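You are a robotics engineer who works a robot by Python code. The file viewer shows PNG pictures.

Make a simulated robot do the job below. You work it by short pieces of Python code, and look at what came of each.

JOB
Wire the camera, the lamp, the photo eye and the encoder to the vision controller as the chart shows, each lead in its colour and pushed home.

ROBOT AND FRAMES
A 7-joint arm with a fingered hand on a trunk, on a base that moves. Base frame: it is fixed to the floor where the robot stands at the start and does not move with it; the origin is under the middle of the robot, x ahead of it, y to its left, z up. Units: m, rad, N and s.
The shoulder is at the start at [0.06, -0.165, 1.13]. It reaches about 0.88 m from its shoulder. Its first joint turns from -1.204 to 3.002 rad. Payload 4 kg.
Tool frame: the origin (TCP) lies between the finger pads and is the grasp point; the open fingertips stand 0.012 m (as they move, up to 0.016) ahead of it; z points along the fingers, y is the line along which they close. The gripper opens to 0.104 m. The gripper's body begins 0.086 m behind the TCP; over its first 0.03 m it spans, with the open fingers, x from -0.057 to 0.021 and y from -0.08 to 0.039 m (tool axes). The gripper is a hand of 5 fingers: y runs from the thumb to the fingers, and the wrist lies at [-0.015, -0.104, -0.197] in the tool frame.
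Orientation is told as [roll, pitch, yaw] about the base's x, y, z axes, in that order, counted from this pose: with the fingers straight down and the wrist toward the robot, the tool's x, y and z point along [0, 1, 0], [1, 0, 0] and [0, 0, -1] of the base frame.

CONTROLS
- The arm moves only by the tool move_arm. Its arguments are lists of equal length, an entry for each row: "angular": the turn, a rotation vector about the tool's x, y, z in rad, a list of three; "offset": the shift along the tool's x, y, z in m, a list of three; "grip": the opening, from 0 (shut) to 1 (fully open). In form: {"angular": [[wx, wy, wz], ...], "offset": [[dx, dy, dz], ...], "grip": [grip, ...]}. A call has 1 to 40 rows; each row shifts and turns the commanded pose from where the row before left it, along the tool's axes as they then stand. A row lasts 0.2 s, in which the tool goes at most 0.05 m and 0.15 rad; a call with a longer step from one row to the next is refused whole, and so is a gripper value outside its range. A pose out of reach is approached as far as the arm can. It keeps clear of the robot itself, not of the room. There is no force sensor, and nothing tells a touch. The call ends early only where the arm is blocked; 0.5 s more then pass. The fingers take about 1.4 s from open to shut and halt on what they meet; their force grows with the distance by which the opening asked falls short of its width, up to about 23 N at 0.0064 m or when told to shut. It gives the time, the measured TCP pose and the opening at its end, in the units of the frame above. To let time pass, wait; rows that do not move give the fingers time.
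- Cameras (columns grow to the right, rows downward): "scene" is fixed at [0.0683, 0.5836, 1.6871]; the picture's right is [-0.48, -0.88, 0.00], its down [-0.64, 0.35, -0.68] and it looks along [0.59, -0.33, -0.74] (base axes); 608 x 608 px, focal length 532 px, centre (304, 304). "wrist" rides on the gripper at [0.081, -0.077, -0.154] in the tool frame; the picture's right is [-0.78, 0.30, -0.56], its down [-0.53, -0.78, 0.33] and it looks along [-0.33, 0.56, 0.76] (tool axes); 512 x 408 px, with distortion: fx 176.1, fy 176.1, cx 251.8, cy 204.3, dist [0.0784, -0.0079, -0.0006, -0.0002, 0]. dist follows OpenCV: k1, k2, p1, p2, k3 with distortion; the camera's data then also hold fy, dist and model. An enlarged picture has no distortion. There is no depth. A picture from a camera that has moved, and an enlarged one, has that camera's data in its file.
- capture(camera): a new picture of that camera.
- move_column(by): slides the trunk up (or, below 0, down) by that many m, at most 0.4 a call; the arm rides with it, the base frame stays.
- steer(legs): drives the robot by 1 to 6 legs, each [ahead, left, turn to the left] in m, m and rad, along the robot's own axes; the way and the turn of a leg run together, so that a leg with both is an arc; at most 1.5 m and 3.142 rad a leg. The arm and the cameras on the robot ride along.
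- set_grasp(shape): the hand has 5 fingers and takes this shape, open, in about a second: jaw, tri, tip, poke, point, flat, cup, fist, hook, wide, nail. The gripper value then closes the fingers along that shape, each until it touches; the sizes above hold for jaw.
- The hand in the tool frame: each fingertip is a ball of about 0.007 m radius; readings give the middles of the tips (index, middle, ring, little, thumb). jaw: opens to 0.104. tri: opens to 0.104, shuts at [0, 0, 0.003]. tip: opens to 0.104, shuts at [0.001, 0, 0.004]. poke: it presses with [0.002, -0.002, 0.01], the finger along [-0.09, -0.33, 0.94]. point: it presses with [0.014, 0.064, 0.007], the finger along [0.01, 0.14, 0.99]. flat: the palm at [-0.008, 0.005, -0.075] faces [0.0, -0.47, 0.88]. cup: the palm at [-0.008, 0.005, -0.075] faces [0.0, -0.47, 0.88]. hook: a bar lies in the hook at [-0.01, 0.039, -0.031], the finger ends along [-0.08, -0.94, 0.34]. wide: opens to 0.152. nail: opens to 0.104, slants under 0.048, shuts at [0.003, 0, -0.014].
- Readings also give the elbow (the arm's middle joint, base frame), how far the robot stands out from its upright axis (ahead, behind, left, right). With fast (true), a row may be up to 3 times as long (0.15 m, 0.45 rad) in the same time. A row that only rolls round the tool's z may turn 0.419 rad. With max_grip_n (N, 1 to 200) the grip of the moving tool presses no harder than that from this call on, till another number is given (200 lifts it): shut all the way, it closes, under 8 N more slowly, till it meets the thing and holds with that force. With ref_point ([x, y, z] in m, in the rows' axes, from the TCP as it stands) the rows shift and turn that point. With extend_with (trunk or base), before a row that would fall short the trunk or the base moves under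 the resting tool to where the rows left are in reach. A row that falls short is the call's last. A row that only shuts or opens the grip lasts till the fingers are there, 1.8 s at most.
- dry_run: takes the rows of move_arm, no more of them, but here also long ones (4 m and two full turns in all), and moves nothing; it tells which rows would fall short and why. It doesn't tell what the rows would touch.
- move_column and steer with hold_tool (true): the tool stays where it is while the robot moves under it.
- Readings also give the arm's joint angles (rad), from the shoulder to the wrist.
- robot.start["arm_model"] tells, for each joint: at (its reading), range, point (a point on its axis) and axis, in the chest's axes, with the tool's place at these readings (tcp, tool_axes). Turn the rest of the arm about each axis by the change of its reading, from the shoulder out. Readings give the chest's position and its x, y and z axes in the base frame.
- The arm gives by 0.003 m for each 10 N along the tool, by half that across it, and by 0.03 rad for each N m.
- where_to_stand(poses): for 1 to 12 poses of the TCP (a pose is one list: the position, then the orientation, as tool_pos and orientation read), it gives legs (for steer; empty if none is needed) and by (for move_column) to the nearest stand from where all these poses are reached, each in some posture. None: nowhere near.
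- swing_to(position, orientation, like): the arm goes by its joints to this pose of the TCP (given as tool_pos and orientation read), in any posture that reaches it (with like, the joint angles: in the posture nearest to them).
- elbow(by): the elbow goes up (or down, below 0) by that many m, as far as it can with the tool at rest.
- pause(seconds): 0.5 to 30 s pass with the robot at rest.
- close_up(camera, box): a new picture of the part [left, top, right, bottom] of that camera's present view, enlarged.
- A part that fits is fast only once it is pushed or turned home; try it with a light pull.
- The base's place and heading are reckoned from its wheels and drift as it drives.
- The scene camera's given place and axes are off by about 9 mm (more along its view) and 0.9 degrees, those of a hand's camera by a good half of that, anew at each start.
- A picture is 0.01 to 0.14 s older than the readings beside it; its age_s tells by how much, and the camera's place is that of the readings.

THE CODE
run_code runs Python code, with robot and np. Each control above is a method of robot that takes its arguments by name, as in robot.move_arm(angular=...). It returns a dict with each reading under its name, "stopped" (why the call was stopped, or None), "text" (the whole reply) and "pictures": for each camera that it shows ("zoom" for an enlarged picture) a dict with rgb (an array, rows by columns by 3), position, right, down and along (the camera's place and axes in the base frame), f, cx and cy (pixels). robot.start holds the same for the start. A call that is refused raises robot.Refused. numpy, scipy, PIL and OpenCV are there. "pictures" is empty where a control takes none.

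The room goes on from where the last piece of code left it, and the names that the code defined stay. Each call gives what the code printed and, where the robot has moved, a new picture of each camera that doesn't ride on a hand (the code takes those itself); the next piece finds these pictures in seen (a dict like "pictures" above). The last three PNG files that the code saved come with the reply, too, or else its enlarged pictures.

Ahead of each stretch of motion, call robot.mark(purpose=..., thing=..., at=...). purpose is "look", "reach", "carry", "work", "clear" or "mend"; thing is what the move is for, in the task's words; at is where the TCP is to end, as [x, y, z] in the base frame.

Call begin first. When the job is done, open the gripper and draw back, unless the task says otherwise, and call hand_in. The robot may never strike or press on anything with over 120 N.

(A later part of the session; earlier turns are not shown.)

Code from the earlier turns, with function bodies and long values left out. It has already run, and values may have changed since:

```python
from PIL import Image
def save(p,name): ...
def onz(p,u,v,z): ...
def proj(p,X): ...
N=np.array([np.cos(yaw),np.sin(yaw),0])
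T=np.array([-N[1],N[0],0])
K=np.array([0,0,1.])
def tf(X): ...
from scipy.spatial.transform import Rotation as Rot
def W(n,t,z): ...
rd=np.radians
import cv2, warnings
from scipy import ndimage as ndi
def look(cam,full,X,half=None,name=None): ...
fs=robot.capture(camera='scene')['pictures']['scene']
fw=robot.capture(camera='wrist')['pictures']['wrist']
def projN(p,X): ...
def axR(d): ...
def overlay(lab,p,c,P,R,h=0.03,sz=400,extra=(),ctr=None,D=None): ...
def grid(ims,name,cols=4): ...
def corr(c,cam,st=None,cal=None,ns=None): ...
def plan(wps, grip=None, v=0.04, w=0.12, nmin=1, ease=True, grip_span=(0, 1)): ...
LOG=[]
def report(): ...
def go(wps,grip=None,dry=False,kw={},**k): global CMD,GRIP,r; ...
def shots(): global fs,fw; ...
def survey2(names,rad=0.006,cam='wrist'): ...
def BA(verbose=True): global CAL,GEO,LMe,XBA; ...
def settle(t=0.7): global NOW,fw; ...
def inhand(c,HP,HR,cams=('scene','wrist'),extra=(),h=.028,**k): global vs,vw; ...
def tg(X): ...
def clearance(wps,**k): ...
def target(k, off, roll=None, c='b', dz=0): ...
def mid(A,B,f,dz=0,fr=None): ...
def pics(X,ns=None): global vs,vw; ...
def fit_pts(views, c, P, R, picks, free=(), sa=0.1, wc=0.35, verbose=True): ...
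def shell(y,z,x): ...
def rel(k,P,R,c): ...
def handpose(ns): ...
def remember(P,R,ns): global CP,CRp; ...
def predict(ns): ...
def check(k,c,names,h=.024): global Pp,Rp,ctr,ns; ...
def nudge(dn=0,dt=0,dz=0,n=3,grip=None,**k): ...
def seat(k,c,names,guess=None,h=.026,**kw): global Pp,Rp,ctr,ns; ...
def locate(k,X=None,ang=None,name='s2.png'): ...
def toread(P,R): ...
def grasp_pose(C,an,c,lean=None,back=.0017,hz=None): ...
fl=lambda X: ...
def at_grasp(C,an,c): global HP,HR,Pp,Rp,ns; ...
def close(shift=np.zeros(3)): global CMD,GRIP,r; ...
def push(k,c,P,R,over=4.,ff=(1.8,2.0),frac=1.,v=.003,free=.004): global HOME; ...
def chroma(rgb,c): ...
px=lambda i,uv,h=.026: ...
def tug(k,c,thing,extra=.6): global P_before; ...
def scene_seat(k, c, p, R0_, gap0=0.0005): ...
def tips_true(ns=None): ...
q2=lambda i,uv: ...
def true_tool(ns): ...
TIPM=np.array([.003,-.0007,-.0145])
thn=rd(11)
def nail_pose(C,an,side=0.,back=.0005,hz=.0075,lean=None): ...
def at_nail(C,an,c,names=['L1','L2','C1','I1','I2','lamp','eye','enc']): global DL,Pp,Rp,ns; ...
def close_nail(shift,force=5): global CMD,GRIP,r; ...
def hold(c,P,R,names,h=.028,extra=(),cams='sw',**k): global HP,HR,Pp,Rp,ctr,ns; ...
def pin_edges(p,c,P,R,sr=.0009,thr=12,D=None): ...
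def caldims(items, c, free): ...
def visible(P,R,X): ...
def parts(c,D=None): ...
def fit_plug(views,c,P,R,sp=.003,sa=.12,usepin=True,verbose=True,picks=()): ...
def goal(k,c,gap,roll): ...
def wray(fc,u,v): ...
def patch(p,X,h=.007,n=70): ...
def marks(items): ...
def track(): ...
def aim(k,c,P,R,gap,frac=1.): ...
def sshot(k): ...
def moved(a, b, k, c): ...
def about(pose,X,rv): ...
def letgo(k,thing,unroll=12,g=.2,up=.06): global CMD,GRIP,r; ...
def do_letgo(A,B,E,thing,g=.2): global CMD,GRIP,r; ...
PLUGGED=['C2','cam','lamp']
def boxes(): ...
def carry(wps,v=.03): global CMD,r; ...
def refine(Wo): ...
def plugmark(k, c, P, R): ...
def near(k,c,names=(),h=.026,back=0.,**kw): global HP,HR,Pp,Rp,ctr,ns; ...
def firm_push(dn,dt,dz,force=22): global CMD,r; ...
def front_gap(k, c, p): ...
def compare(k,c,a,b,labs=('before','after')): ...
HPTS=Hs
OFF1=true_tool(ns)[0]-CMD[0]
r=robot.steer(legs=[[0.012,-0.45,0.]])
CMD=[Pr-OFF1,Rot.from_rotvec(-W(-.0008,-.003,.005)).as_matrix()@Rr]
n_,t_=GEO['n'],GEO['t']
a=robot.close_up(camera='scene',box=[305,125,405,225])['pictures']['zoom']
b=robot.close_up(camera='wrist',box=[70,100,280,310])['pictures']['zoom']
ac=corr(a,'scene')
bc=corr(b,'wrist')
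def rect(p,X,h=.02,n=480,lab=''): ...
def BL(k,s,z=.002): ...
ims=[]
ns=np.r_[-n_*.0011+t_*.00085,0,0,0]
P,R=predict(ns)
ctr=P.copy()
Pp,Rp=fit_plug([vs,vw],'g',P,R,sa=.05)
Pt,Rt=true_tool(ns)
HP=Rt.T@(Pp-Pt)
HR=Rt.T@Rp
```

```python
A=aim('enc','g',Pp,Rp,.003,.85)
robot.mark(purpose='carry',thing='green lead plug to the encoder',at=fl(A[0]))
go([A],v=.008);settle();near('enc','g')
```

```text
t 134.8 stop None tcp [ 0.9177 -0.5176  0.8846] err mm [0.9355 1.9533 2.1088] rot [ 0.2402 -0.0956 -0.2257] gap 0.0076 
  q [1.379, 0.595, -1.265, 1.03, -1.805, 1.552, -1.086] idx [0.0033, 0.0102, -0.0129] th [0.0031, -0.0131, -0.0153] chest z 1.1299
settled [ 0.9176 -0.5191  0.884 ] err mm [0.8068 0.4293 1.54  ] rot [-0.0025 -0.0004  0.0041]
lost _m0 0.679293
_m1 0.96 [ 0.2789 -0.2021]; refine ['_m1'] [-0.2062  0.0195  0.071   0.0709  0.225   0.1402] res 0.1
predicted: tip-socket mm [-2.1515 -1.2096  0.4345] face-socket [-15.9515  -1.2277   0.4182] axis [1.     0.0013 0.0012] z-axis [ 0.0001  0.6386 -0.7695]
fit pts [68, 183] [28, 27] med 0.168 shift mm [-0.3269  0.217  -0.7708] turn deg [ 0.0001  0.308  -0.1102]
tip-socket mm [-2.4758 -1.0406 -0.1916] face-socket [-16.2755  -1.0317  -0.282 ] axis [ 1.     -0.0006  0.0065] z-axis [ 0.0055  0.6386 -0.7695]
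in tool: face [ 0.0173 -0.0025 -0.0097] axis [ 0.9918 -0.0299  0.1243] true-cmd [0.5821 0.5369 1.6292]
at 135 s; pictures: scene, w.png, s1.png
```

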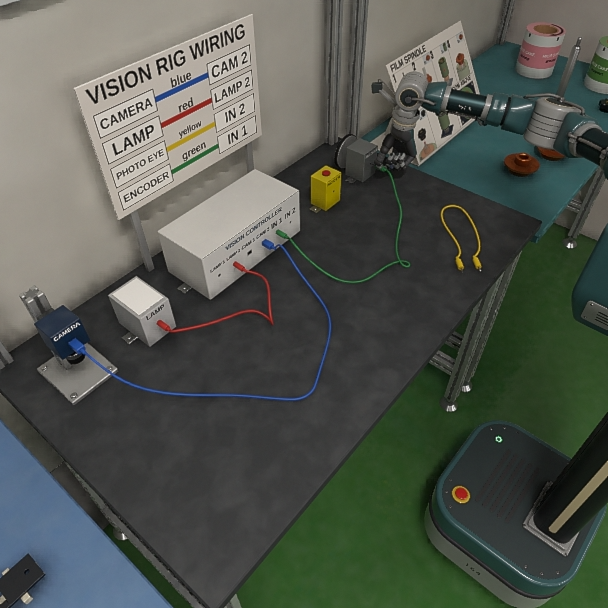

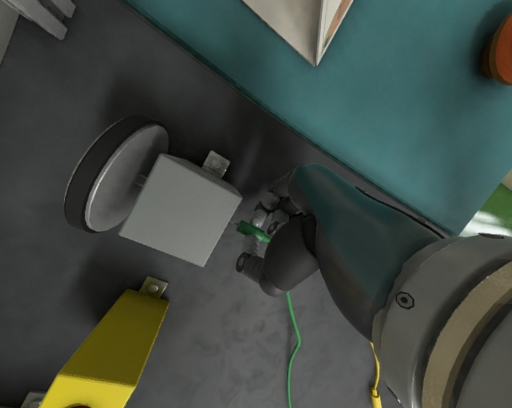

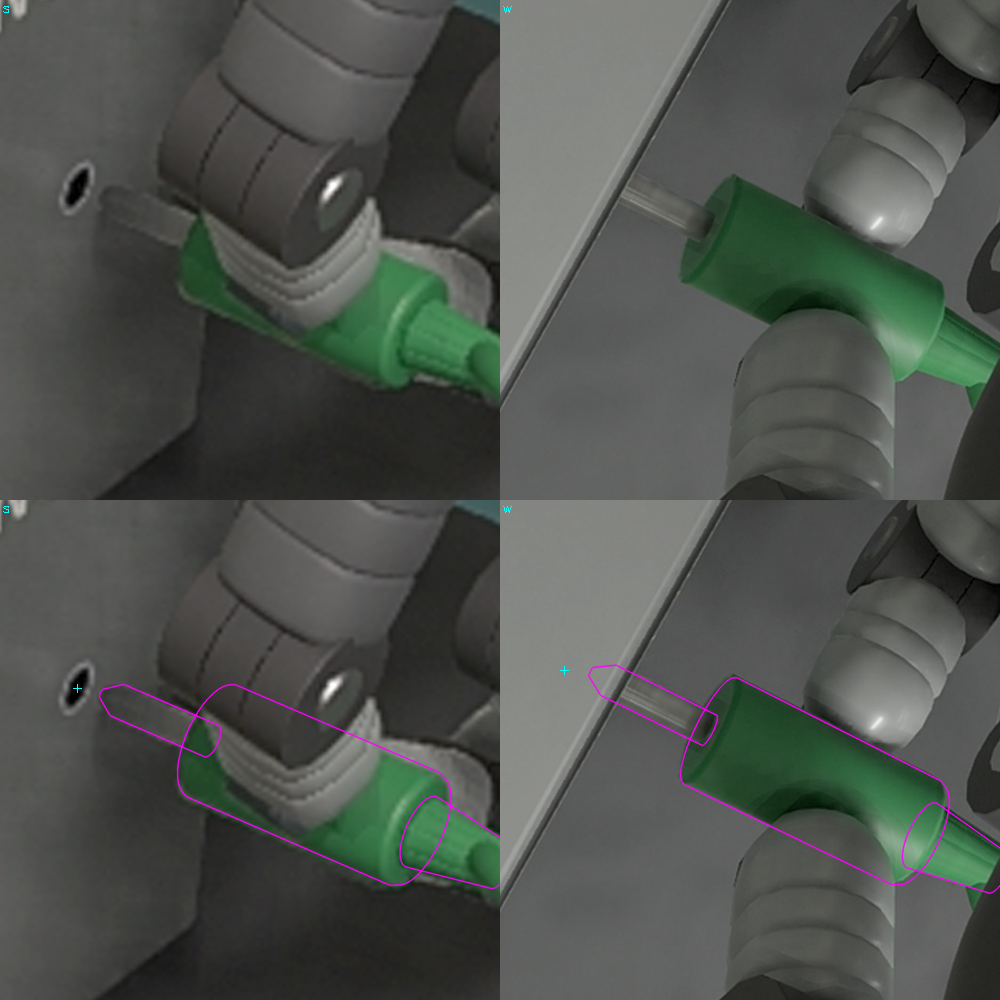

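```python
ims=[]
for k in('enc','eye'):
    X=BL(k,-1);ims.append(rect(corr(look('wrist',corr(fw,'wrist'),X),'wrist',ns=ns),X,lab=k+' R wrist'))
grid(ims,'s1.png',2)
```

```text
at 135 s; pictures: s1.png
```

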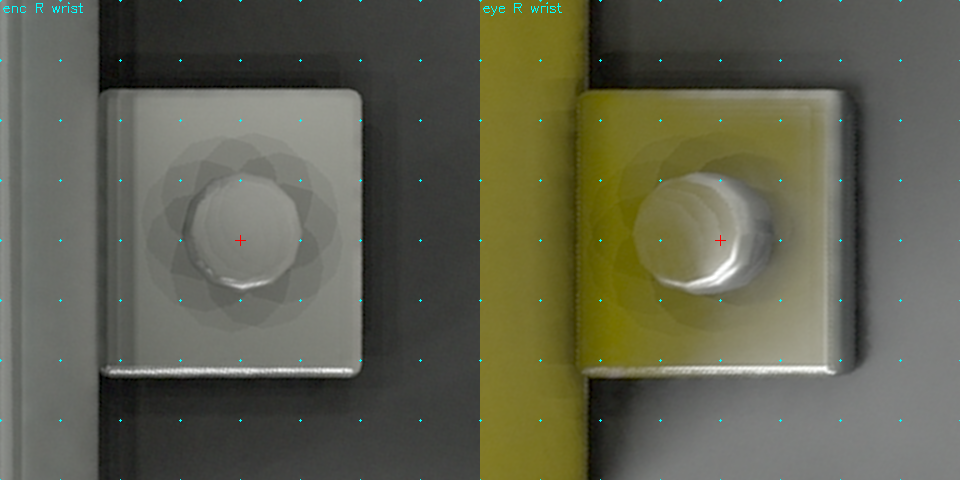

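```python
marks([BL('enc',-1,.003),BL('eye',-1,.003)])
Pq=Pp+t_*.00015-n_*.0003
A=aim('enc','g',Pq,Rp,.0015,0);B=aim('enc','g',Pq,Rp,-.004,0)
robot.mark(purpose='work',thing='green lead plug into the encoder',at=fl(B[0]))
go([A,B],v=.002,ease=False);settle();near('enc','g',usepin=False)
```

```text
t 136.1 stop None tcp [ 0.9243 -0.5174  0.8843] err mm [0.7689 1.1136 1.6171] rot [ 0.242  -0.094  -0.2267] gap 0.0076 
  q [1.386, 0.572, -1.267, 0.983, -1.806, 1.548, -1.107] idx [0.0033, 0.0102, -0.0129] th [0.0021, -0.0118, -0.0147] chest z 1.1299
settled [ 0.9241 -0.518   0.8847] err mm [0.5697 0.5242 2.0351] rot [-0.0032 -0.0016  0.0015]
_m0 0.95 [0.2571 0.4811]; _m1 1.00 [0.5904 0.5821]; refine ['_m0', '_m1'] [-0.126  -0.4712 -0.066  -0.4855  0.1057  0.5906] res 0.4
predicted: tip-socket mm [ 3.8949 -0.7081  0.3811] face-socket [-9.9047 -0.6699  0.2747] axis [ 1.     -0.0028  0.0077] z-axis [ 0.0077  0.6376 -0.7703]
fit pts [70, 169] [0, 0] med 0.124 shift mm [-0.7864 -0.0465  0.3959] turn deg [-0.     -1.6185 -1.1182]
tip-socket mm [3.0964 0.1471 0.5258] face-socket [-10.6973  -0.2706   0.548 ] axis [ 0.9995  0.0303 -0.0016] z-axis [-0.0205  0.6372 -0.7704]
in tool: face [ 0.0165 -0.003  -0.0098] axis [ 0.9871 -0.0493  0.1522] true-cmd [0.2122 0.0176 1.9675]
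at 136 s; pictures: scene, marks.png, w.png, s1.png
```

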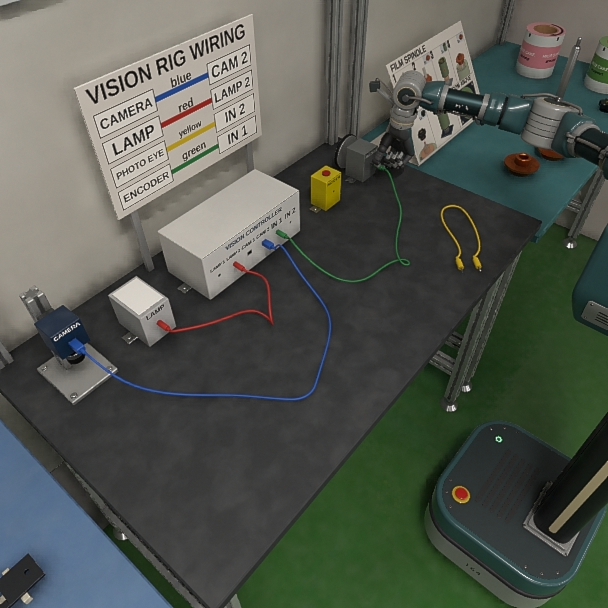

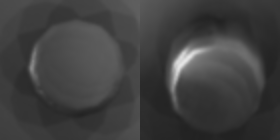

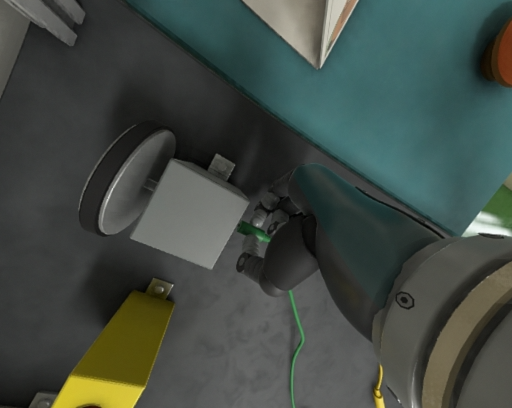

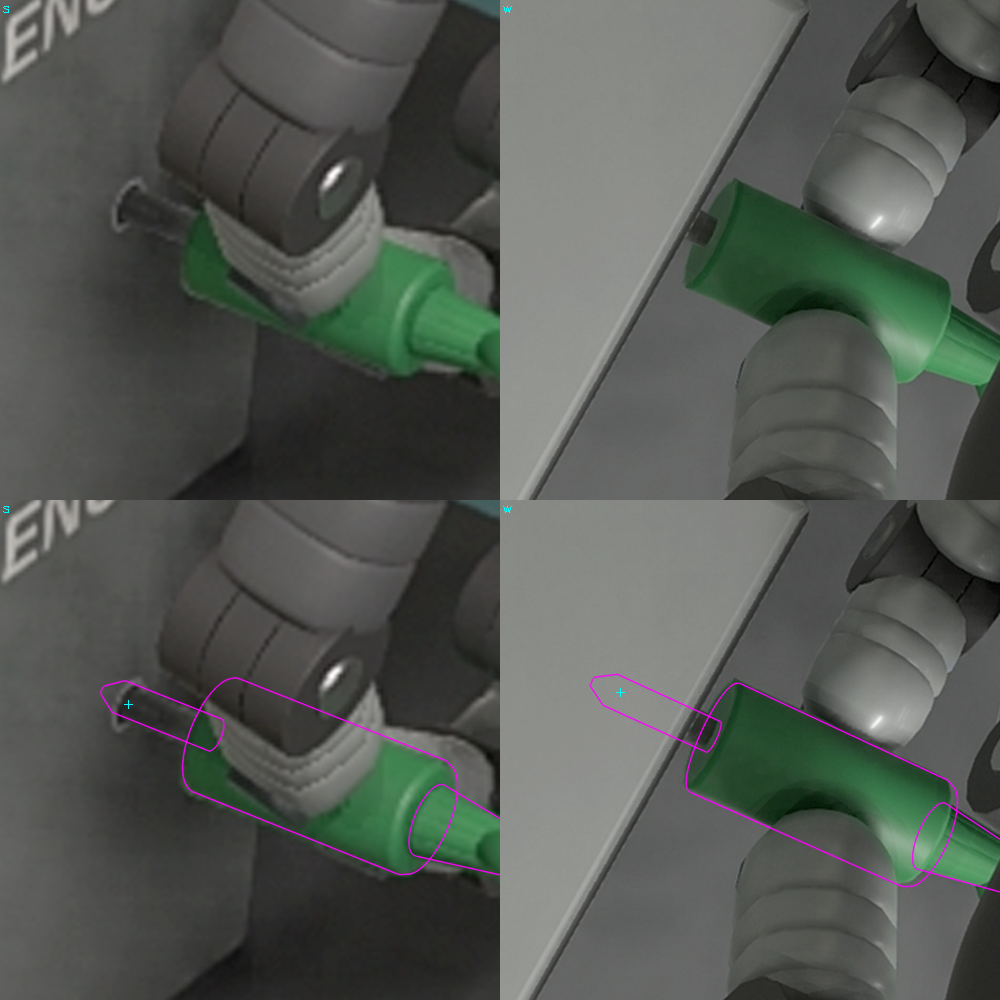

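```python
p0=sshot('enc')
robot.mark(purpose='work',thing='green lead plug: push home in the encoder',at=fl(CMD[0]+n_*.0165))
firm_push(16.5,1.3,.9);p1=sshot('enc');compare('enc','g',p0,p1)
```

```text
t 138.0 stop None tcp [ 0.9374 -0.5169  0.8848] err mm [-2.58   -0.0159  1.2171] rot [ 0.2417 -0.0921 -0.2301] gap 0.0055 
  q [1.401, 0.513, -1.272, 0.866, -1.81, 1.539, -1.159] idx [0.0042, 0.0094, -0.014] th [0.0009, -0.011, -0.0166] chest z 1.1317
settled [ 0.9359 -0.5178  0.8849] err mm [-4.1042 -0.8947  1.2749] rot [-0.0032  0.0006  0.0002]
plug moved in by 2.65 mm, sideways -0.40 (misfit 0.29)
enc gap mm 1.30 yaw 0.016 pitch -0.025 n 22
enc gap mm 0.78 yaw 0.004 pitch -0.011 n 68
at 138 s; pictures: scene, w.png, s1.png
```

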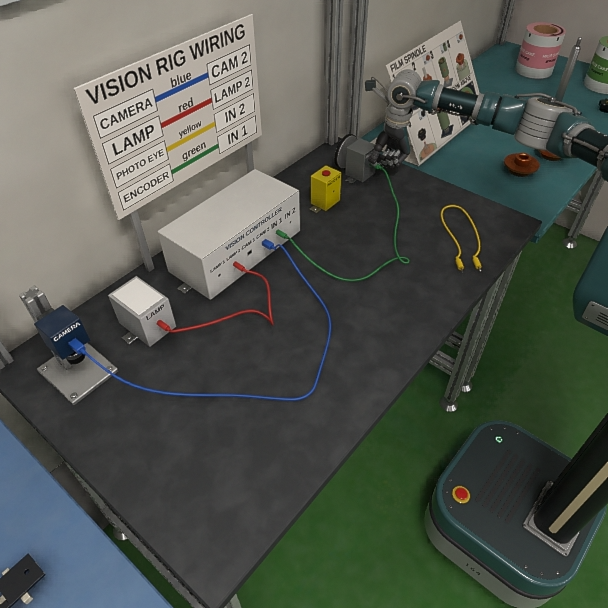

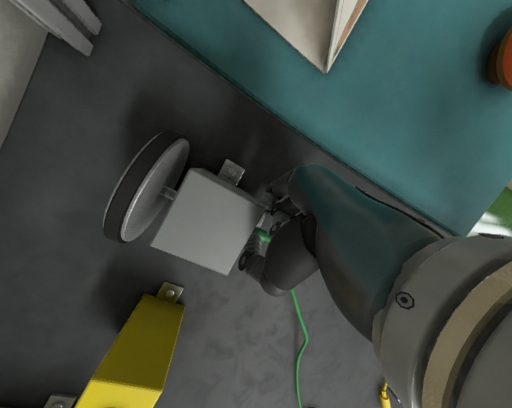

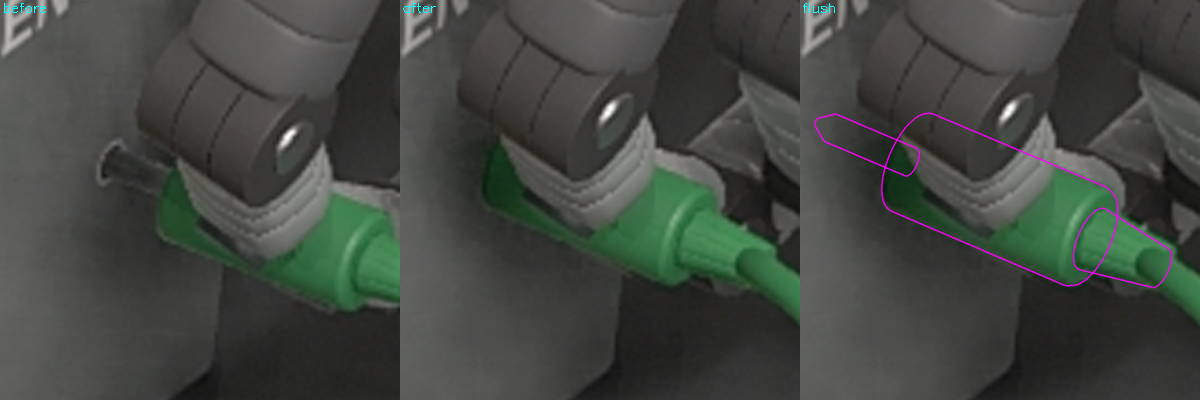

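```python
robot.mark(purpose='work',thing='green lead plug: push home in the encoder',at=fl(CMD[0]+n_*.0022))
nudge(2.2,.2,.3,n=2);p2=sshot('enc');compare('enc','g',p1,p2)
```

```text
t 138.5 stop None tcp [ 0.9388 -0.5151  0.885 ] err mm [-3.4384  1.5865  1.1171] rot [ 0.2376 -0.0919 -0.2313] gap 0.006 
  q [1.405, 0.503, -1.274, 0.848, -1.81, 1.538, -1.164] idx [0.0042, 0.0094, -0.014] th [0.0009, -0.011, -0.0166] chest z 1.1313
settled [ 0.9376 -0.5157  0.8832] err mm [-4.6398  0.919  -0.6466] rot [-0.0046  0.0012 -0.002 ]
plug moved in by 0.25 mm, sideways -0.00 (misfit 0.17)
enc gap mm 0.78 yaw 0.004 pitch -0.011 n 68
enc gap mm 1.03 yaw -0.003 pitch -0.015 n 69
at 139 s; pictures: scene, w.png, s1.png
```

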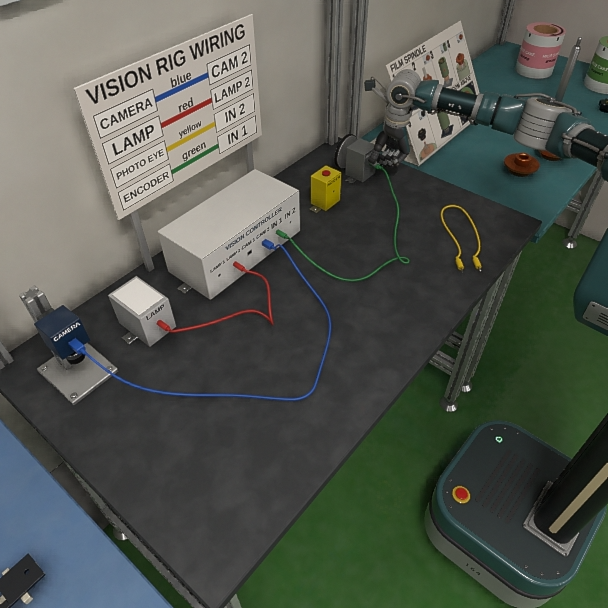

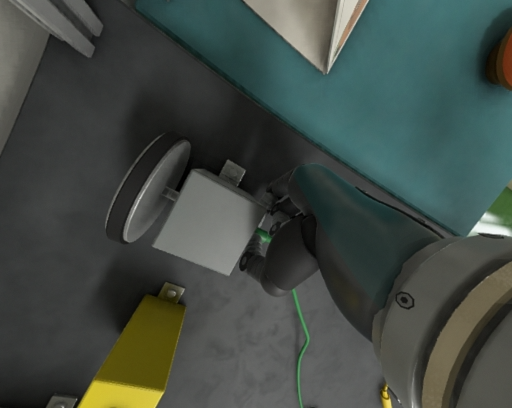

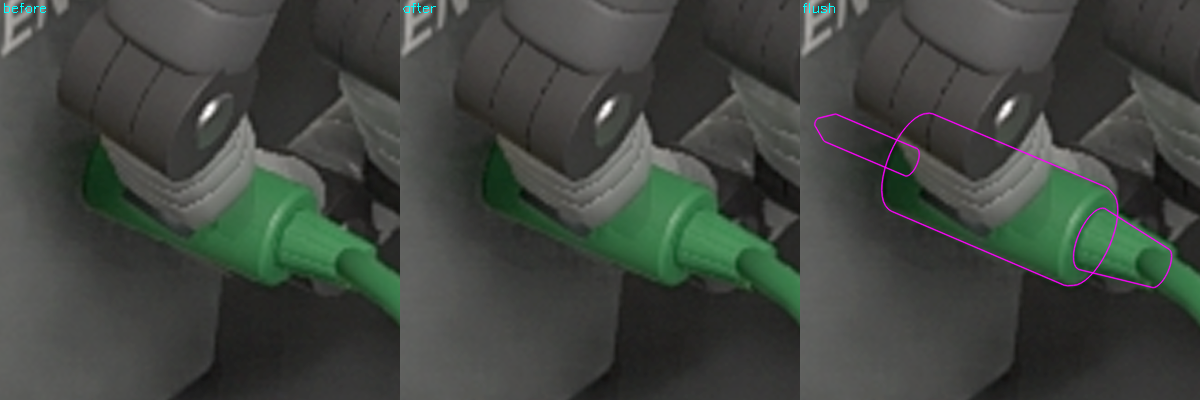

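```python
pI=sshot('I1')
def bright(im): return (255*(im/255.)**.6).astype(np.uint8)
ims=[]
for k,p in(('enc',p2),('I1',pI)):
    for cc in(None,'g'): ims.append(bright(overlay(k,p,cc,LMe[k],axR(n_),h=.02,sz=600,ctr=LMe[k]-n_*.015)))
grid(ims,'s1.png',2)
```

```text
at 139 s; pictures: w.png, s1.png
```

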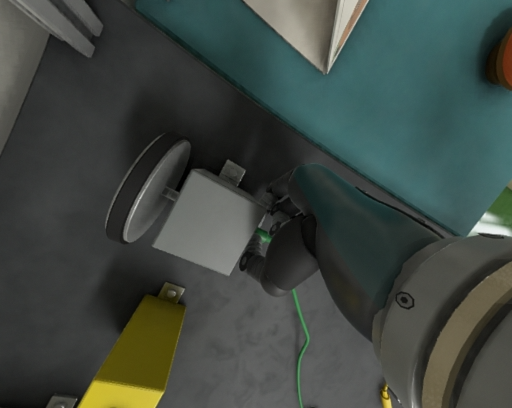

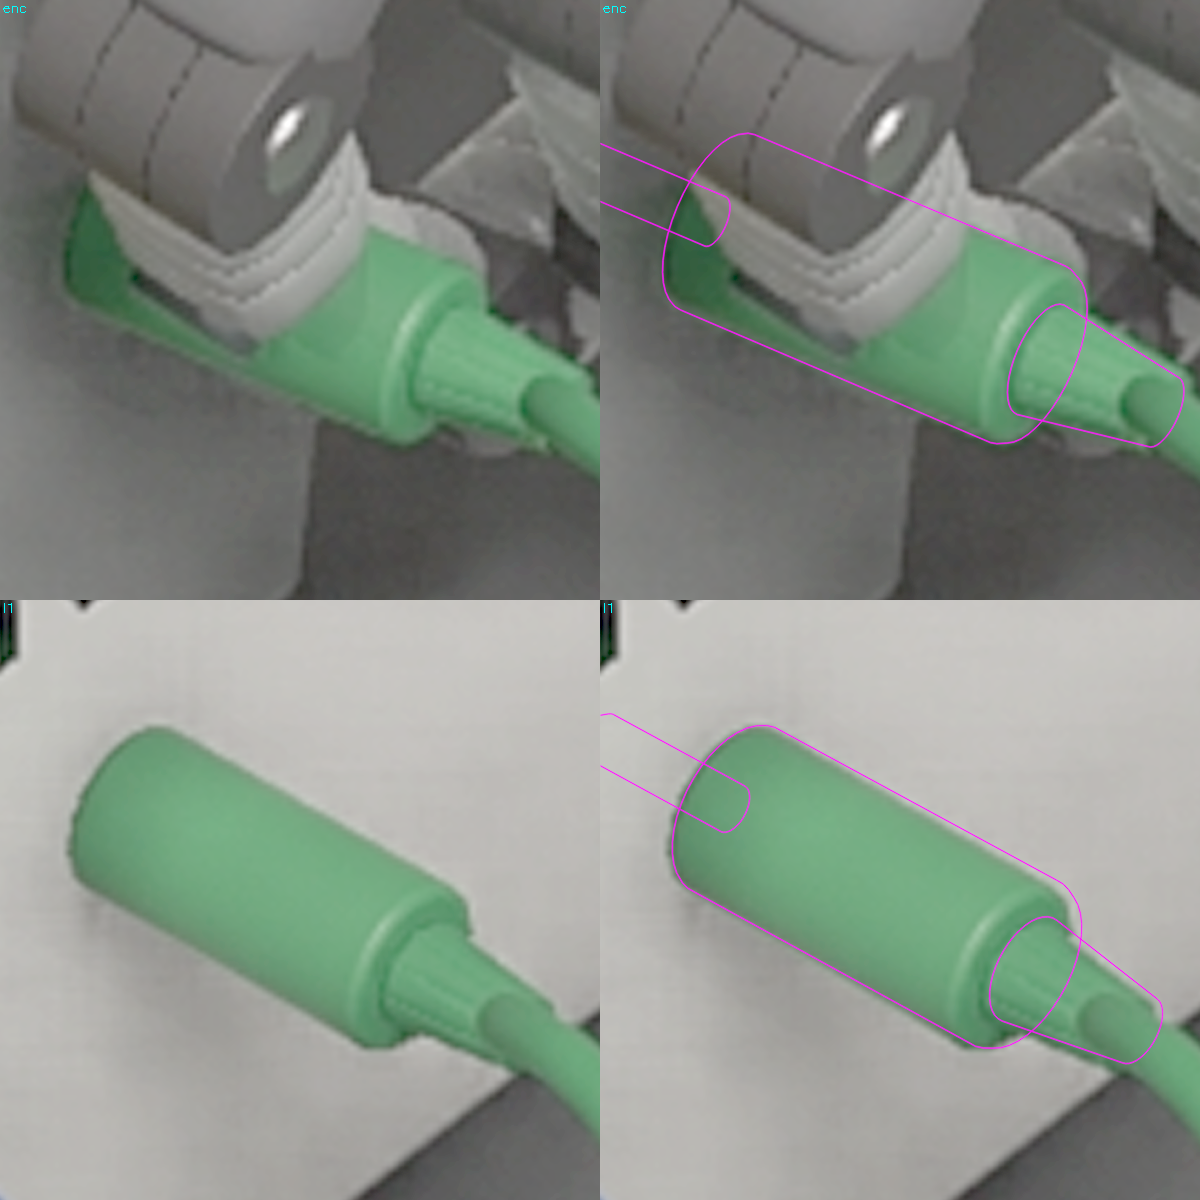

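```python
robot.mark(purpose='work',thing='green lead plug: light pull check at the encoder',at=fl(CMD[0]-n_*.007))
nudge(-7.2,-.6,-1.2,n=3);p3=sshot('enc');compare('enc','g',p2,p3,('pushed','pulled'))
o=track();ns=refine(o);print('true-cmd',tf(toread(*true_tool(ns))[0]-CMD[0])*1e3)
```

```text
t 139.4 stop None tcp [ 0.9368 -0.5159  0.8828] err mm [1.7218 1.4934 0.1171] rot [ 0.2392 -0.0967 -0.2272] gap 0.0061 
  q [1.398, 0.527, -1.272, 0.897, -1.81, 1.538, -1.143] idx [0.0049, 0.009, -0.0145] th [0.0033, -0.0123, -0.0156] chest z 1.1301
settled [ 0.9356 -0.5171  0.8835] err mm [0.5814 0.3405 0.8004] rot [-0.0034 -0.0052  0.0008]
plug moved in by 0.55 mm, sideways -0.60 (misfit 0.18)
enc gap mm 1.03 yaw -0.003 pitch -0.015 n 69
enc gap mm 0.90 yaw -0.005 pitch 0.008 n 64
_m0 0.84 [-0.3659 -0.1214]; _m1 0.98 [-0.2155 -0.1035]; refine ['_m0', '_m1'] [ 0.1772  0.1776 -0.0275  0.1777 -0.1777  0.156 ] res 0.2
true-cmd [0.843  0.4527 0.7632]
at 139 s; pictures: scene, w.png, s1.png
```

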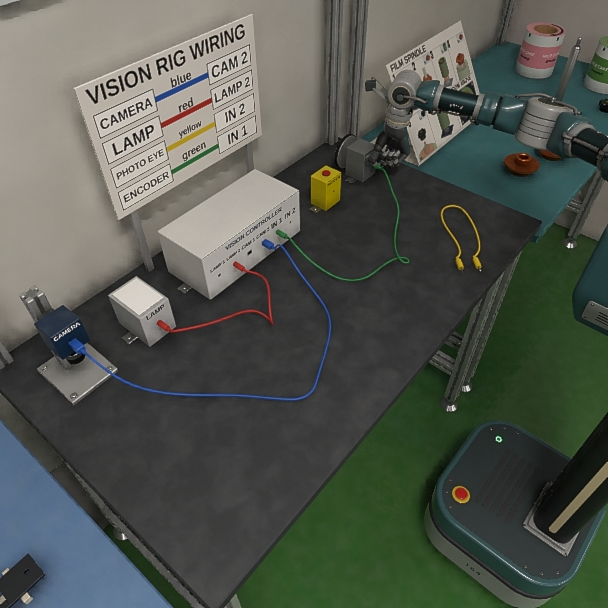

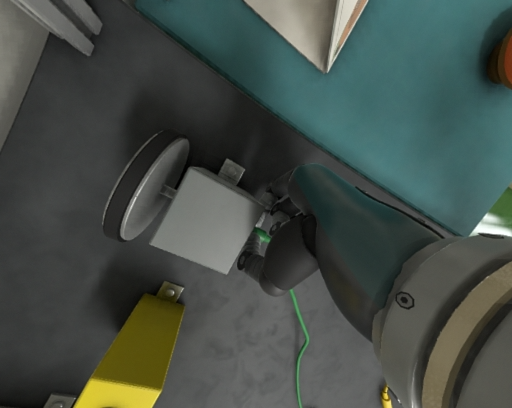

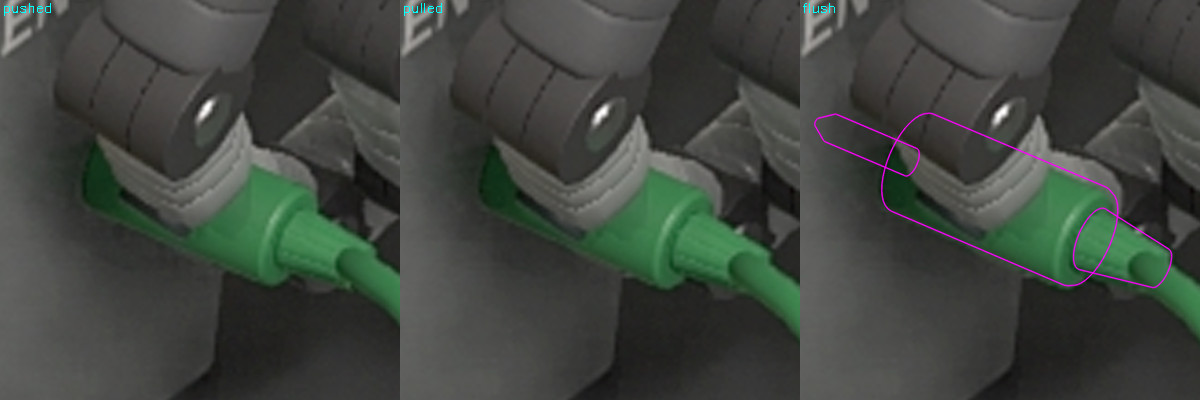

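```python
robot.mark(purpose='work',thing='green lead plug: light pull check at the encoder',at=fl(CMD[0]-n_*.0015))
nudge(-1.6,0,-.3,n=1);p4=sshot('enc');compare('enc','g',p3,p4,('eased','pulled'))
o=track();ns=refine(o);print('true-cmd',tf(toread(*true_tool(ns))[0]-CMD[0])*1e3)
for k in('y1','y2'): 
    C,an=locate(k,name=k+'.png');globals()['C_'+k]=(C,an)
```

```text
t 140.0 stop None tcp [ 0.9366 -0.5149  0.8837] err mm [3.1709 2.5445 1.3171] rot [ 0.2423 -0.0971 -0.2269] gap 0.0061 
  q [1.398, 0.534, -1.272, 0.911, -1.808, 1.539, -1.14] idx [0.0038, 0.0091, -0.0142] th [0.0039, -0.012, -0.0158] chest z 1.1313
settled [ 0.936  -0.5166  0.8836] err mm [2.5271 0.7898 1.2536] rot [-0.002  -0.0054  0.004 ]
plug moved in by 0.20 mm, sideways 0.10 (misfit 0.17)
enc gap mm 0.90 yaw -0.005 pitch 0.008 n 64
enc gap mm 0.51 yaw -0.007 pitch 0.005 n 64
_m0 0.85 [1.0338 0.0497]; _m1 0.98 [1.0997 0.0148]; refine ['_m0', '_m1'] [-0.7617 -0.3396  0.0414 -0.309   0.626   0.2897] res 0.2
true-cmd [1.5601 0.7105 1.3352]
y1 [ 0.5867 -0.3713  0.8562] 134.90456383153358 0.32091184275576046
y2 [ 0.5584 -0.3998  0.8562] 134.95509473999581 0.33260275278418894
at 140 s; pictures: scene, y1.png, w.png, y2.png
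```

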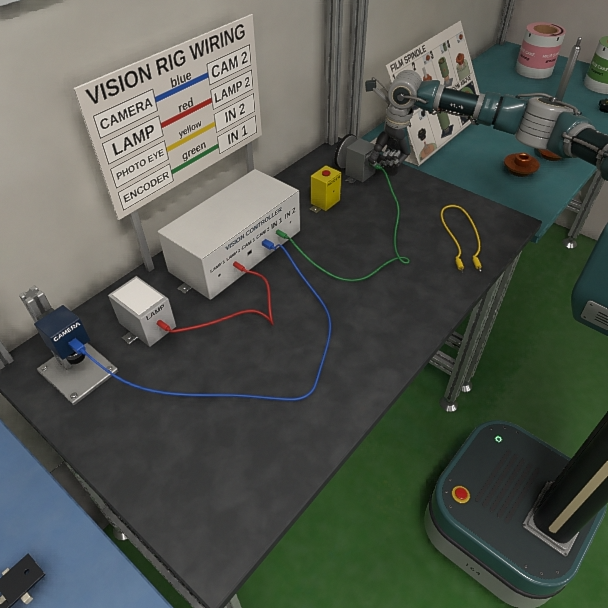

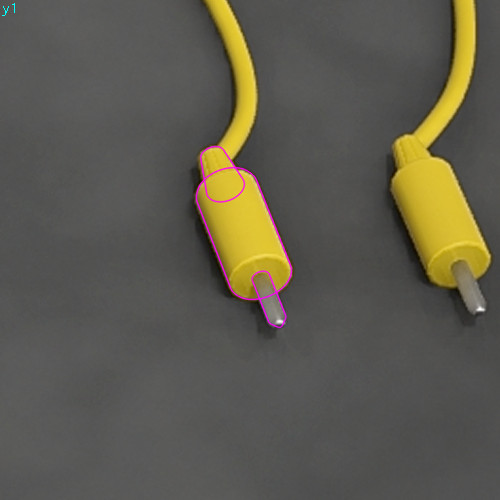

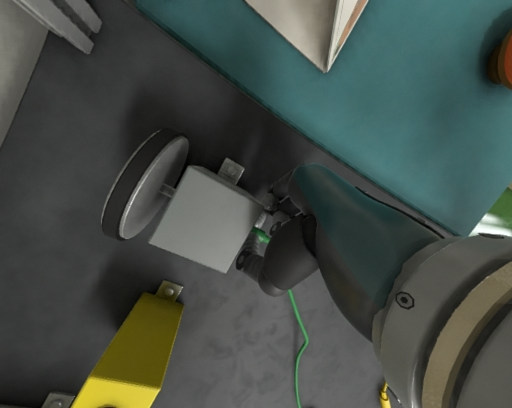

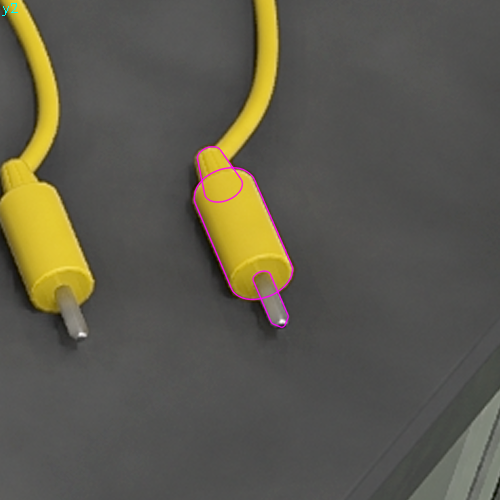

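```python
print(HPTS); print(thn,TIPM)
for tt,end,rr in LOG:
    if 0.015<rr.get('opening',rr.get('gripper',0))<0.03: print(tt,tf(end[0]),np.round(rr['fingertips'],4).tolist() if 'fingertips' in rr else list(rr))
print(list(LOG[-1][2]))
z=robot.close_up(camera='scene',box=[400,180,510,290])['pictures']['zoom'];save(z,'a.png')
z2=robot.close_up(camera='wrist',box=[215,170,315,300])['pictures']['zoom'];save(z2,'b.png')
z3=robot.close_up(camera='scene',box=[345,105,445,205])['pictures']['zoom'];save(z3,'c.png')
```

```text
[[ 0.003   0.01   -0.0145  0.007 ]
 [ 0.003  -0.011  -0.0145  0.0085]
 [ 0.002  -0.033  -0.022   0.0095]
 [ 0.003   0.021  -0.022   0.0075]
 [ 0.003   0.04   -0.039   0.009 ]
 [ 0.008   0.032  -0.07    0.009 ]
 [-0.01    0.032  -0.04    0.009 ]
 [-0.028   0.031  -0.042   0.009 ]
 [-0.046   0.028  -0.05    0.009 ]
 [-0.049   0.031  -0.075   0.009 ]
 [-0.01    0.004  -0.0286  0.008 ]
 [-0.027   0.003  -0.037   0.008 ]
 [-0.042   0.     -0.044   0.008 ]
 [ 0.003  -0.035  -0.06    0.018 ]
 [ 0.     -0.04   -0.1     0.024 ]
 [-0.015  -0.072  -0.153   0.045 ]
 [-0.015  -0.104  -0.197   0.05  ]
 [ 0.081  -0.077  -0.154   0.025 ]
 [ 0.008   0.03   -0.088   0.009 ]
 [-0.02    0.03   -0.088   0.009 ]
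 [-0.045   0.028  -0.088   0.009 ]]
0.19198621771937624 [ 0.003  -0.0007 -0.0145]
['stopped', 'text', 'time', 'tool_pos', 'orientation', 'finger_gap', 'shape', 'fingertips', 'joint angles', 'elbow', "joints allow a turn about the tool's z of", 'trunk travel left (down, up)', 'robot x, y, heading', 'stands out', 'chest position', 'chest axes']
at 140 s; pictures: a.png, b.png, c.png
```

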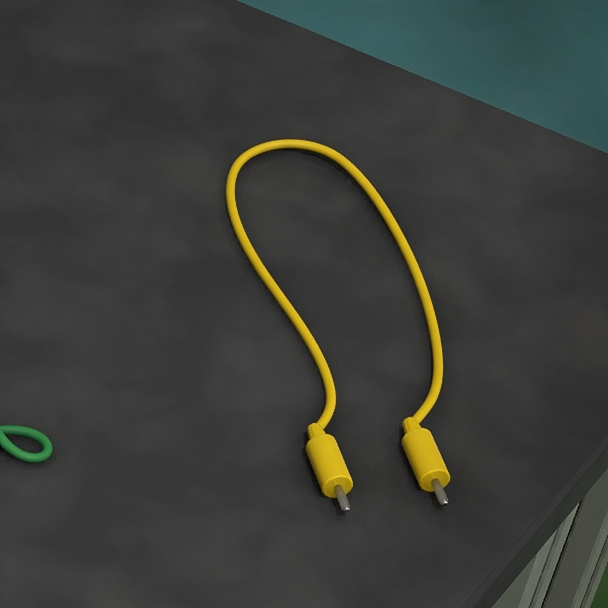

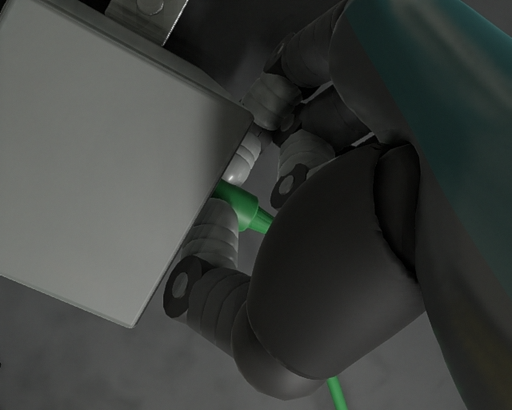

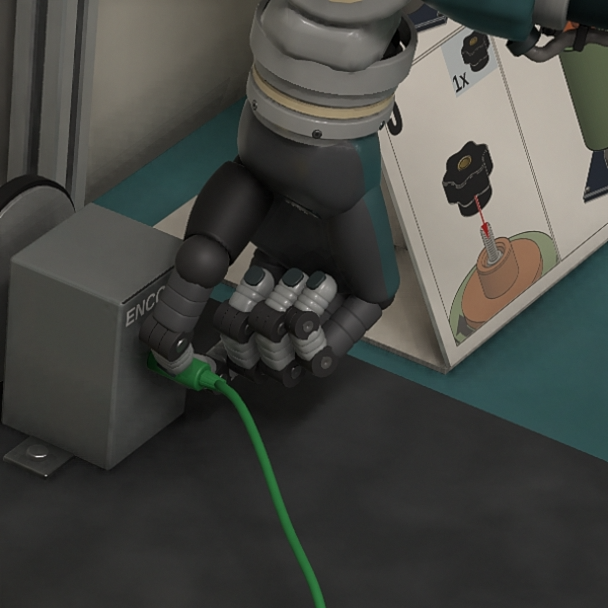

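```python
zc=corr(z,'scene')
pts=[(318,425),(331,400),(320,360),(295,318),(262,272),(238,225),(231,190),(243,158),(285,144),(330,153),(365,185),(400,238),(425,295),(438,360),(433,398),(415,418)]
Q=np.array([tf(onz(zc,u,v,GEO['zt']+.002)) for u,v in pts]);print(Q[:,:2].round(3).tolist(),np.linalg.norm(np.diff(Q,axis=0),axis=1).sum())
A,B,E=letgo('enc','',12,up=.06)
print(tf(A[0]),tf(B[0]),tf(E[0]));clearance([A,B,E])
OFFS=OFF1*0+W(0,0,0)*0+(N*-.0009+T*-.0006)
C,an=C_y2
G=nail_pose(C,an,side=.0012,back=.003);print(tf(G[0]))
G1=(G[0]+K*.045,G[1]);G2=(G[0]+K*.008,G[1])
M=mid(E,G1,.5,.03)
print(tf(M[0]),tf(M[1][:,0]),tf(M[1][:,2]))
go([A,B,E,M,G1,G2,G],dry=True)
print([ (j['range']) for j in robot.start['arm_model']['joints']] if 'joints' in robot.start['arm_model'] else robot.start['arm_model'])
```

```text
[[0.604, -0.394], [0.608, -0.411], [0.624, -0.431], [0.646, -0.448], [0.673, -0.466], [0.698, -0.488], [0.714, -0.508], [0.722, -0.532], [0.712, -0.554], [0.693, -0.561], [0.669, -0.55], [0.638, -0.526], [0.611, -0.498], [0.586, -0.463], [0.576, -0.44], [0.575, -0.424]] 0.42038914037076613
[ 0.9335 -0.5198  0.8814] [ 0.9268 -0.5301  0.9007] [ 0.8962 -0.533   0.9651]
{'enc': (0.0018, 0, 13), 'table': (0.0295, 0, 3)}
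[ 0.562  -0.4041  0.8428]
[ 0.7291 -0.4686  0.9564] [0.4026 0.8615 0.3094] [-0.1232  0.3859 -0.9143]
27 rows would fall short: row 23 (row 23: joint 4 at its end (1 is at the shoulder); short by 0.01 m and 0.052 rad; another posture of the arm reaches the last pose; with extend_with the robot looks for a place from which the rows are in reach)
fingertips at the last pose, as now bent (base frame): [[0.672, -0.17, 0.858], [0.686, -0.189, 0.9], [0.701, -0.198, 0.904], [0.712, -0.205, 0.906], [0.663, -0.19, 0.86]]
{'at': [2.16857, 0.28414, -1.15663, 1.8511, -1.50238, 1.96856, -1.5708], 'range': [[-1.15192, 2.96706], [-0.40143, 2.56563], [-2.56563, 2.56563], [0.03491, 2.51327], [-2.86234, 2.86234], [-2.00713, 2.00713], [-3.00197, 3.00197]], 'point': [[0.0576, -0.0936, 0.0001], [0.0576, -0.1636, 0.0002], [0.1384, -0.1921, 0.0556], [0.3266, -0.2411, 0.1941], [0.3178, -0.1472, 0.2387], [0.2669, 0.0535, 0.3056], [0.3001, 0.0535, 0.2617]], 'axis': [[0.0, -1.0, 0.0012], [0.5646, -0.001, -0.8254], [0.7922, -0.2797, 0.5423], [-0.61, -0.3855, 0.6923], [-0.234, 0.9224, 0.3074], [-0.797, -0.0008, -0.604], [0.604, -0.0011, -0.797]], 'slides': [False, False, False, False, False, False, False], 'tcp': [0.3719, 0.0683, 0.1086], 'tool_axes': [[0.0, 1.0, -0.0013], [1.0, 0.0, 0.0028], [0.0028, -0.0013, -1.0]]}
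at 140 s; pictures: scene
```

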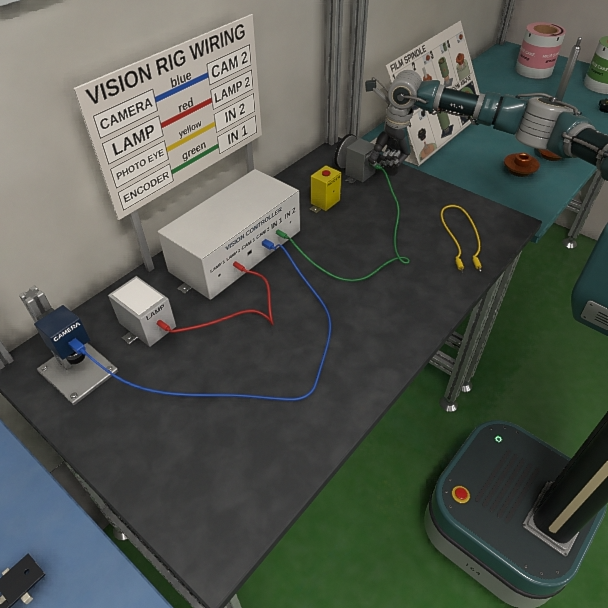

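```python
def sh(w,h): return [(p-K*h,R) for p,R in w]
print(r['chest position'],r['trunk travel left (down, up)'],r['robot x, y, heading'])
S=np.array(r['chest position'])+np.array(r['chest axes']).T@[0.0576,-0.1636,0];print('shoulder',tf(S))
Gy1=nail_pose(*C_y1,back=.003)
Ge=goal('eye','y',-.02,rd(45));Gi2=goal('I2','y',-.02,rd(58))
for nm,g_ in(('y2',G),('y2up',G1),('y1',Gy1),('eye',Ge),('I2',Gi2)):
    w_=g_[0]+g_[1]@[-0.015,-0.104,-0.197];print(nm,tf(w_),[round(np.linalg.norm(w_-S-K*h),3) for h in(0,.04,.06,.08,.12)])
for h in(.04,.06,.08):
    print(h);go([A,B]+sh([(E[0]+K*.0,E[1]),M,G1,G2,G],h)[1:],dry=True,v=.05,w=.15)
```

```text
[0.3323, -0.2282, 1.1313] [-0.626, 0.284] [0.3262, -0.2212, 0.37]
shoulder [ 0.2886 -0.4941  1.1306]
y2 [ 0.5261 -0.5148  1.0333] [np.float64(0.258), np.float64(0.275), np.float64(0.286), np.float64(0.297), np.float64(0.323)]
y2up [ 0.5261 -0.5148  1.0783] [np.float64(0.244), np.float64(0.256), np.float64(0.264), np.float64(0.273), np.float64(0.294)]
y1 [ 0.555  -0.4852  1.0333] [np.float64(0.284), np.float64(0.3), np.float64(0.31), np.float64(0.32), np.float64(0.344)]
eye [ 0.9001 -0.4179  1.0957] [np.float64(0.617), np.float64(0.621), np.float64(0.624), np.float64(0.627), np.float64(0.635)]
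I2 [ 0.8977 -0.2968  1.0834] [np.float64(0.642), np.float64(0.646), np.float64(0.649), np.float64(0.653), np.float64(0.662)]
0.04
21 rows every row is in reach
fingertips at the last pose, as now bent (base frame): [[0.672, -0.171, 0.818], [0.686, -0.189, 0.86], [0.701, -0.198, 0.864], [0.712, -0.205, 0.866], [0.663, -0.19, 0.82]]
0.06
21 rows every row is in reach
fingertips at the last pose, as now bent (base frame): [[0.672, -0.171, 0.798], [0.686, -0.189, 0.84], [0.702, -0.198, 0.844], [0.712, -0.205, 0.846], [0.664, -0.19, 0.8]]
0.08
21 rows every row is in reach
fingertips at the last pose, as now bent (base frame): [[0.672, -0.171, 0.778], [0.686, -0.189, 0.82], [0.701, -0.198, 0.824], [0.712, -0.205, 0.826], [0.663, -0.19, 0.78]]
at 140 s; pictures: scene
```

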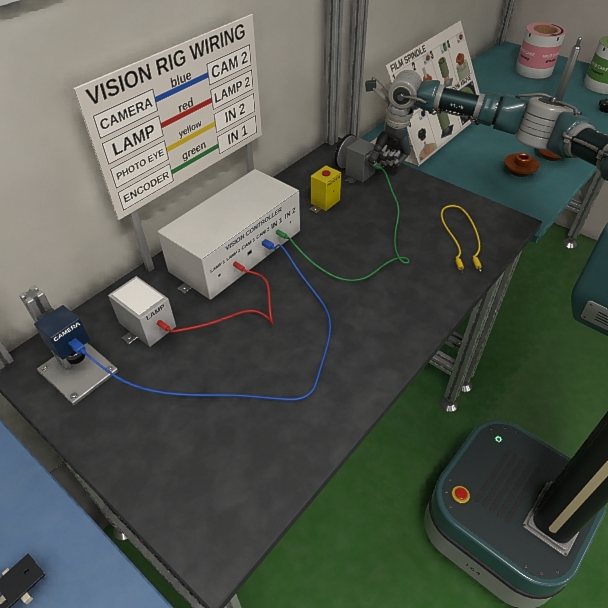

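```python
A,B,E=letgo('enc','',10,up=.015)
do_letgo(A,B,E,'green lead plug at the encoder',g=.205);PLUGGED.append('enc')
robot.mark(purpose='clear',thing='green lead plug at the encoder',at=fl(CMD[0]+K*.05))
r=robot.move_column(by=.05);CMD=[CMD[0]+K*.05,CMD[1]];report();settle()
p5=sshot('enc');compare('enc','g',p4,p5,('pulled','let go'))
o=track();o.update(survey2(['eye','enc','I2'],.004));ns=refine(o);print('true-cmd',tf(toread(*true_tool(ns))[0]-CMD[0])*1e3)
grid([bright(overlay('enc',p5,cc,LMe['enc'],axR(n_),h=.02,sz=600,ctr=LMe['enc']-n_*.015)) for cc in(None,'g')],'s1.png',2)
```

```text
t 142.7 stop None tcp [ 0.8965 -0.5309  0.9216] err mm [0.3135 2.5566 1.8121] rot [ 0.2412 -0.1342 -0.2098] gap 0.022 
  q [1.464, 0.641, -1.333, 1.19, -1.88, 1.684, -0.981] idx [0.0033, 0.0186, -0.0135] th [0.0027, -0.0186, -0.0155] chest z 1.1317
t 143.9 stop None tcp [ 0.8979 -0.5319  0.9705] err mm [1.728  1.4894 0.7121] rot [ 0.2411 -0.1303 -0.2062] gap 0.0219 
  q [1.463, 0.637, -1.328, 1.183, -1.883, 1.686, -0.986] idx [0.0033, 0.0186, -0.0135] th [0.0027, -0.0186, -0.0155] chest z 1.1812
settled [ 0.8962 -0.5337  0.9708] err mm [ 0.0531 -0.2691  0.9869] rot [-0.0032  0.0006  0.0044]
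plug moved in by 0.55 mm, sideways -0.20 (misfit 0.23)
enc gap mm 0.51 yaw -0.007 pitch 0.005 n 64
enc gap mm -0.18 yaw -0.016 pitch 0.013 n 100
_m0 0.83 [-0.1869 -0.6537]; _m1 0.88 [-0.0766 -0.594 ]; refine ['_m0', '_m1'] [-0.0712  0.4669 -0.1314  0.5506  0.0892  0.2053] res 0.1
true-cmd [0.1683 0.2785 0.8558]
at 144 s; pictures: scene, w.png, sheet.png, s1.png
```

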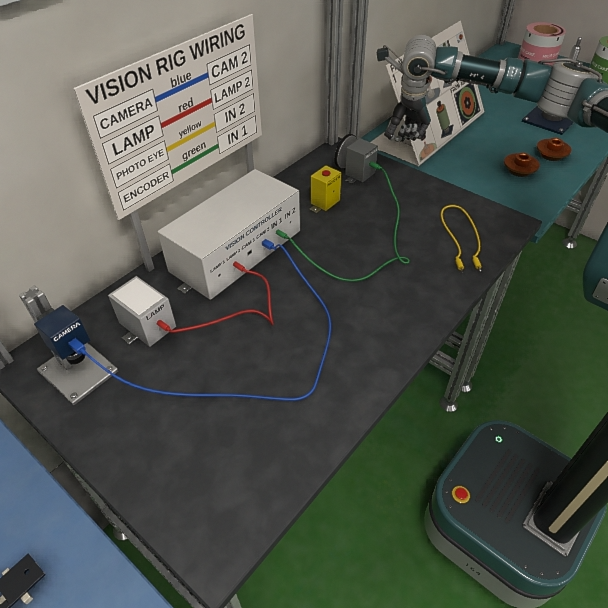

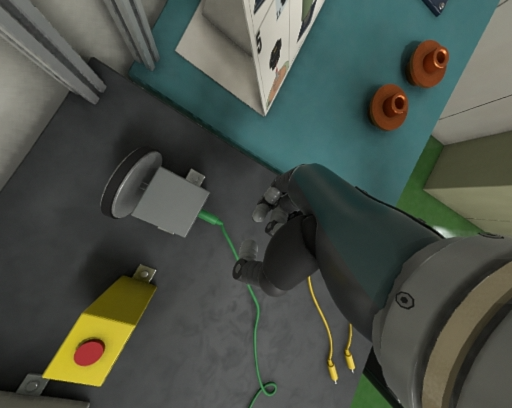

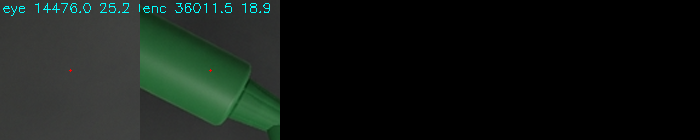

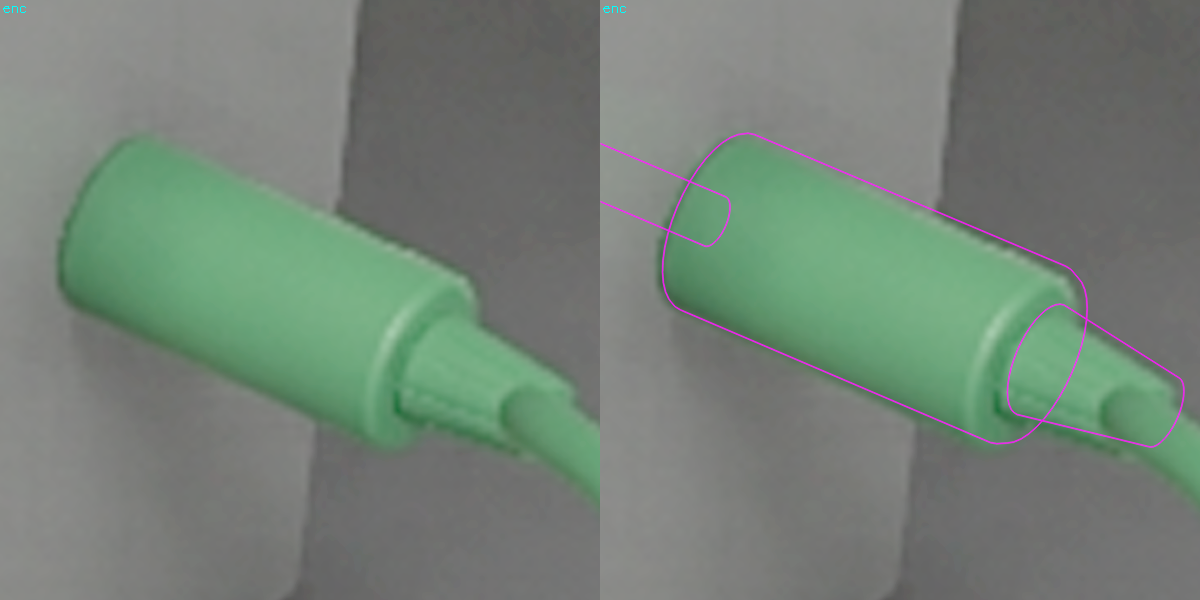

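```python
om=N*-.003+T*-.001+K*.0039
CMD=[CMD[0]+N*.0003+T*.0003+K*.0011,Rot.from_rotvec(om).as_matrix()@CMD[1]];OFFS=np.zeros(3)
C,an=locate('y2')
G=nail_pose(C,an,side=.0012,back=.003)
G1=(G[0]+K*.045,G[1]);G2=(G[0]+K*.008,G[1])
M=mid(CMD,G1,.55,.025,.6)
wp=[M,G1,G2,G];clearance(wp);go(wp,dry=True)
rows,_,_=plan(wp,v=.04,w=.13);print(len(rows['grip']),np.round(np.linalg.norm(rows['offset'],axis=1),3))
```

```text
y2 [ 0.5584 -0.3998  0.8562] 134.9882964337078 0.3088195650194269
{'table': (-0.001, 22, 1)}
23 rows every row is in reach
fingertips at the last pose, as now bent (base frame): [[0.674, -0.162, 0.858], [0.682, -0.19, 0.888], [0.697, -0.2, 0.894], [0.707, -0.206, 0.897], [0.66, -0.196, 0.859]]
21 [0.009 0.016 0.017 0.017 0.017 0.018 0.018 0.019 0.019 0.02  0.02  0.021 0.026 0.029 0.03  0.028 0.024 0.019 0.02  0.026 0.012]
at 144 s; pictures: scene, w.png, s2.png
```

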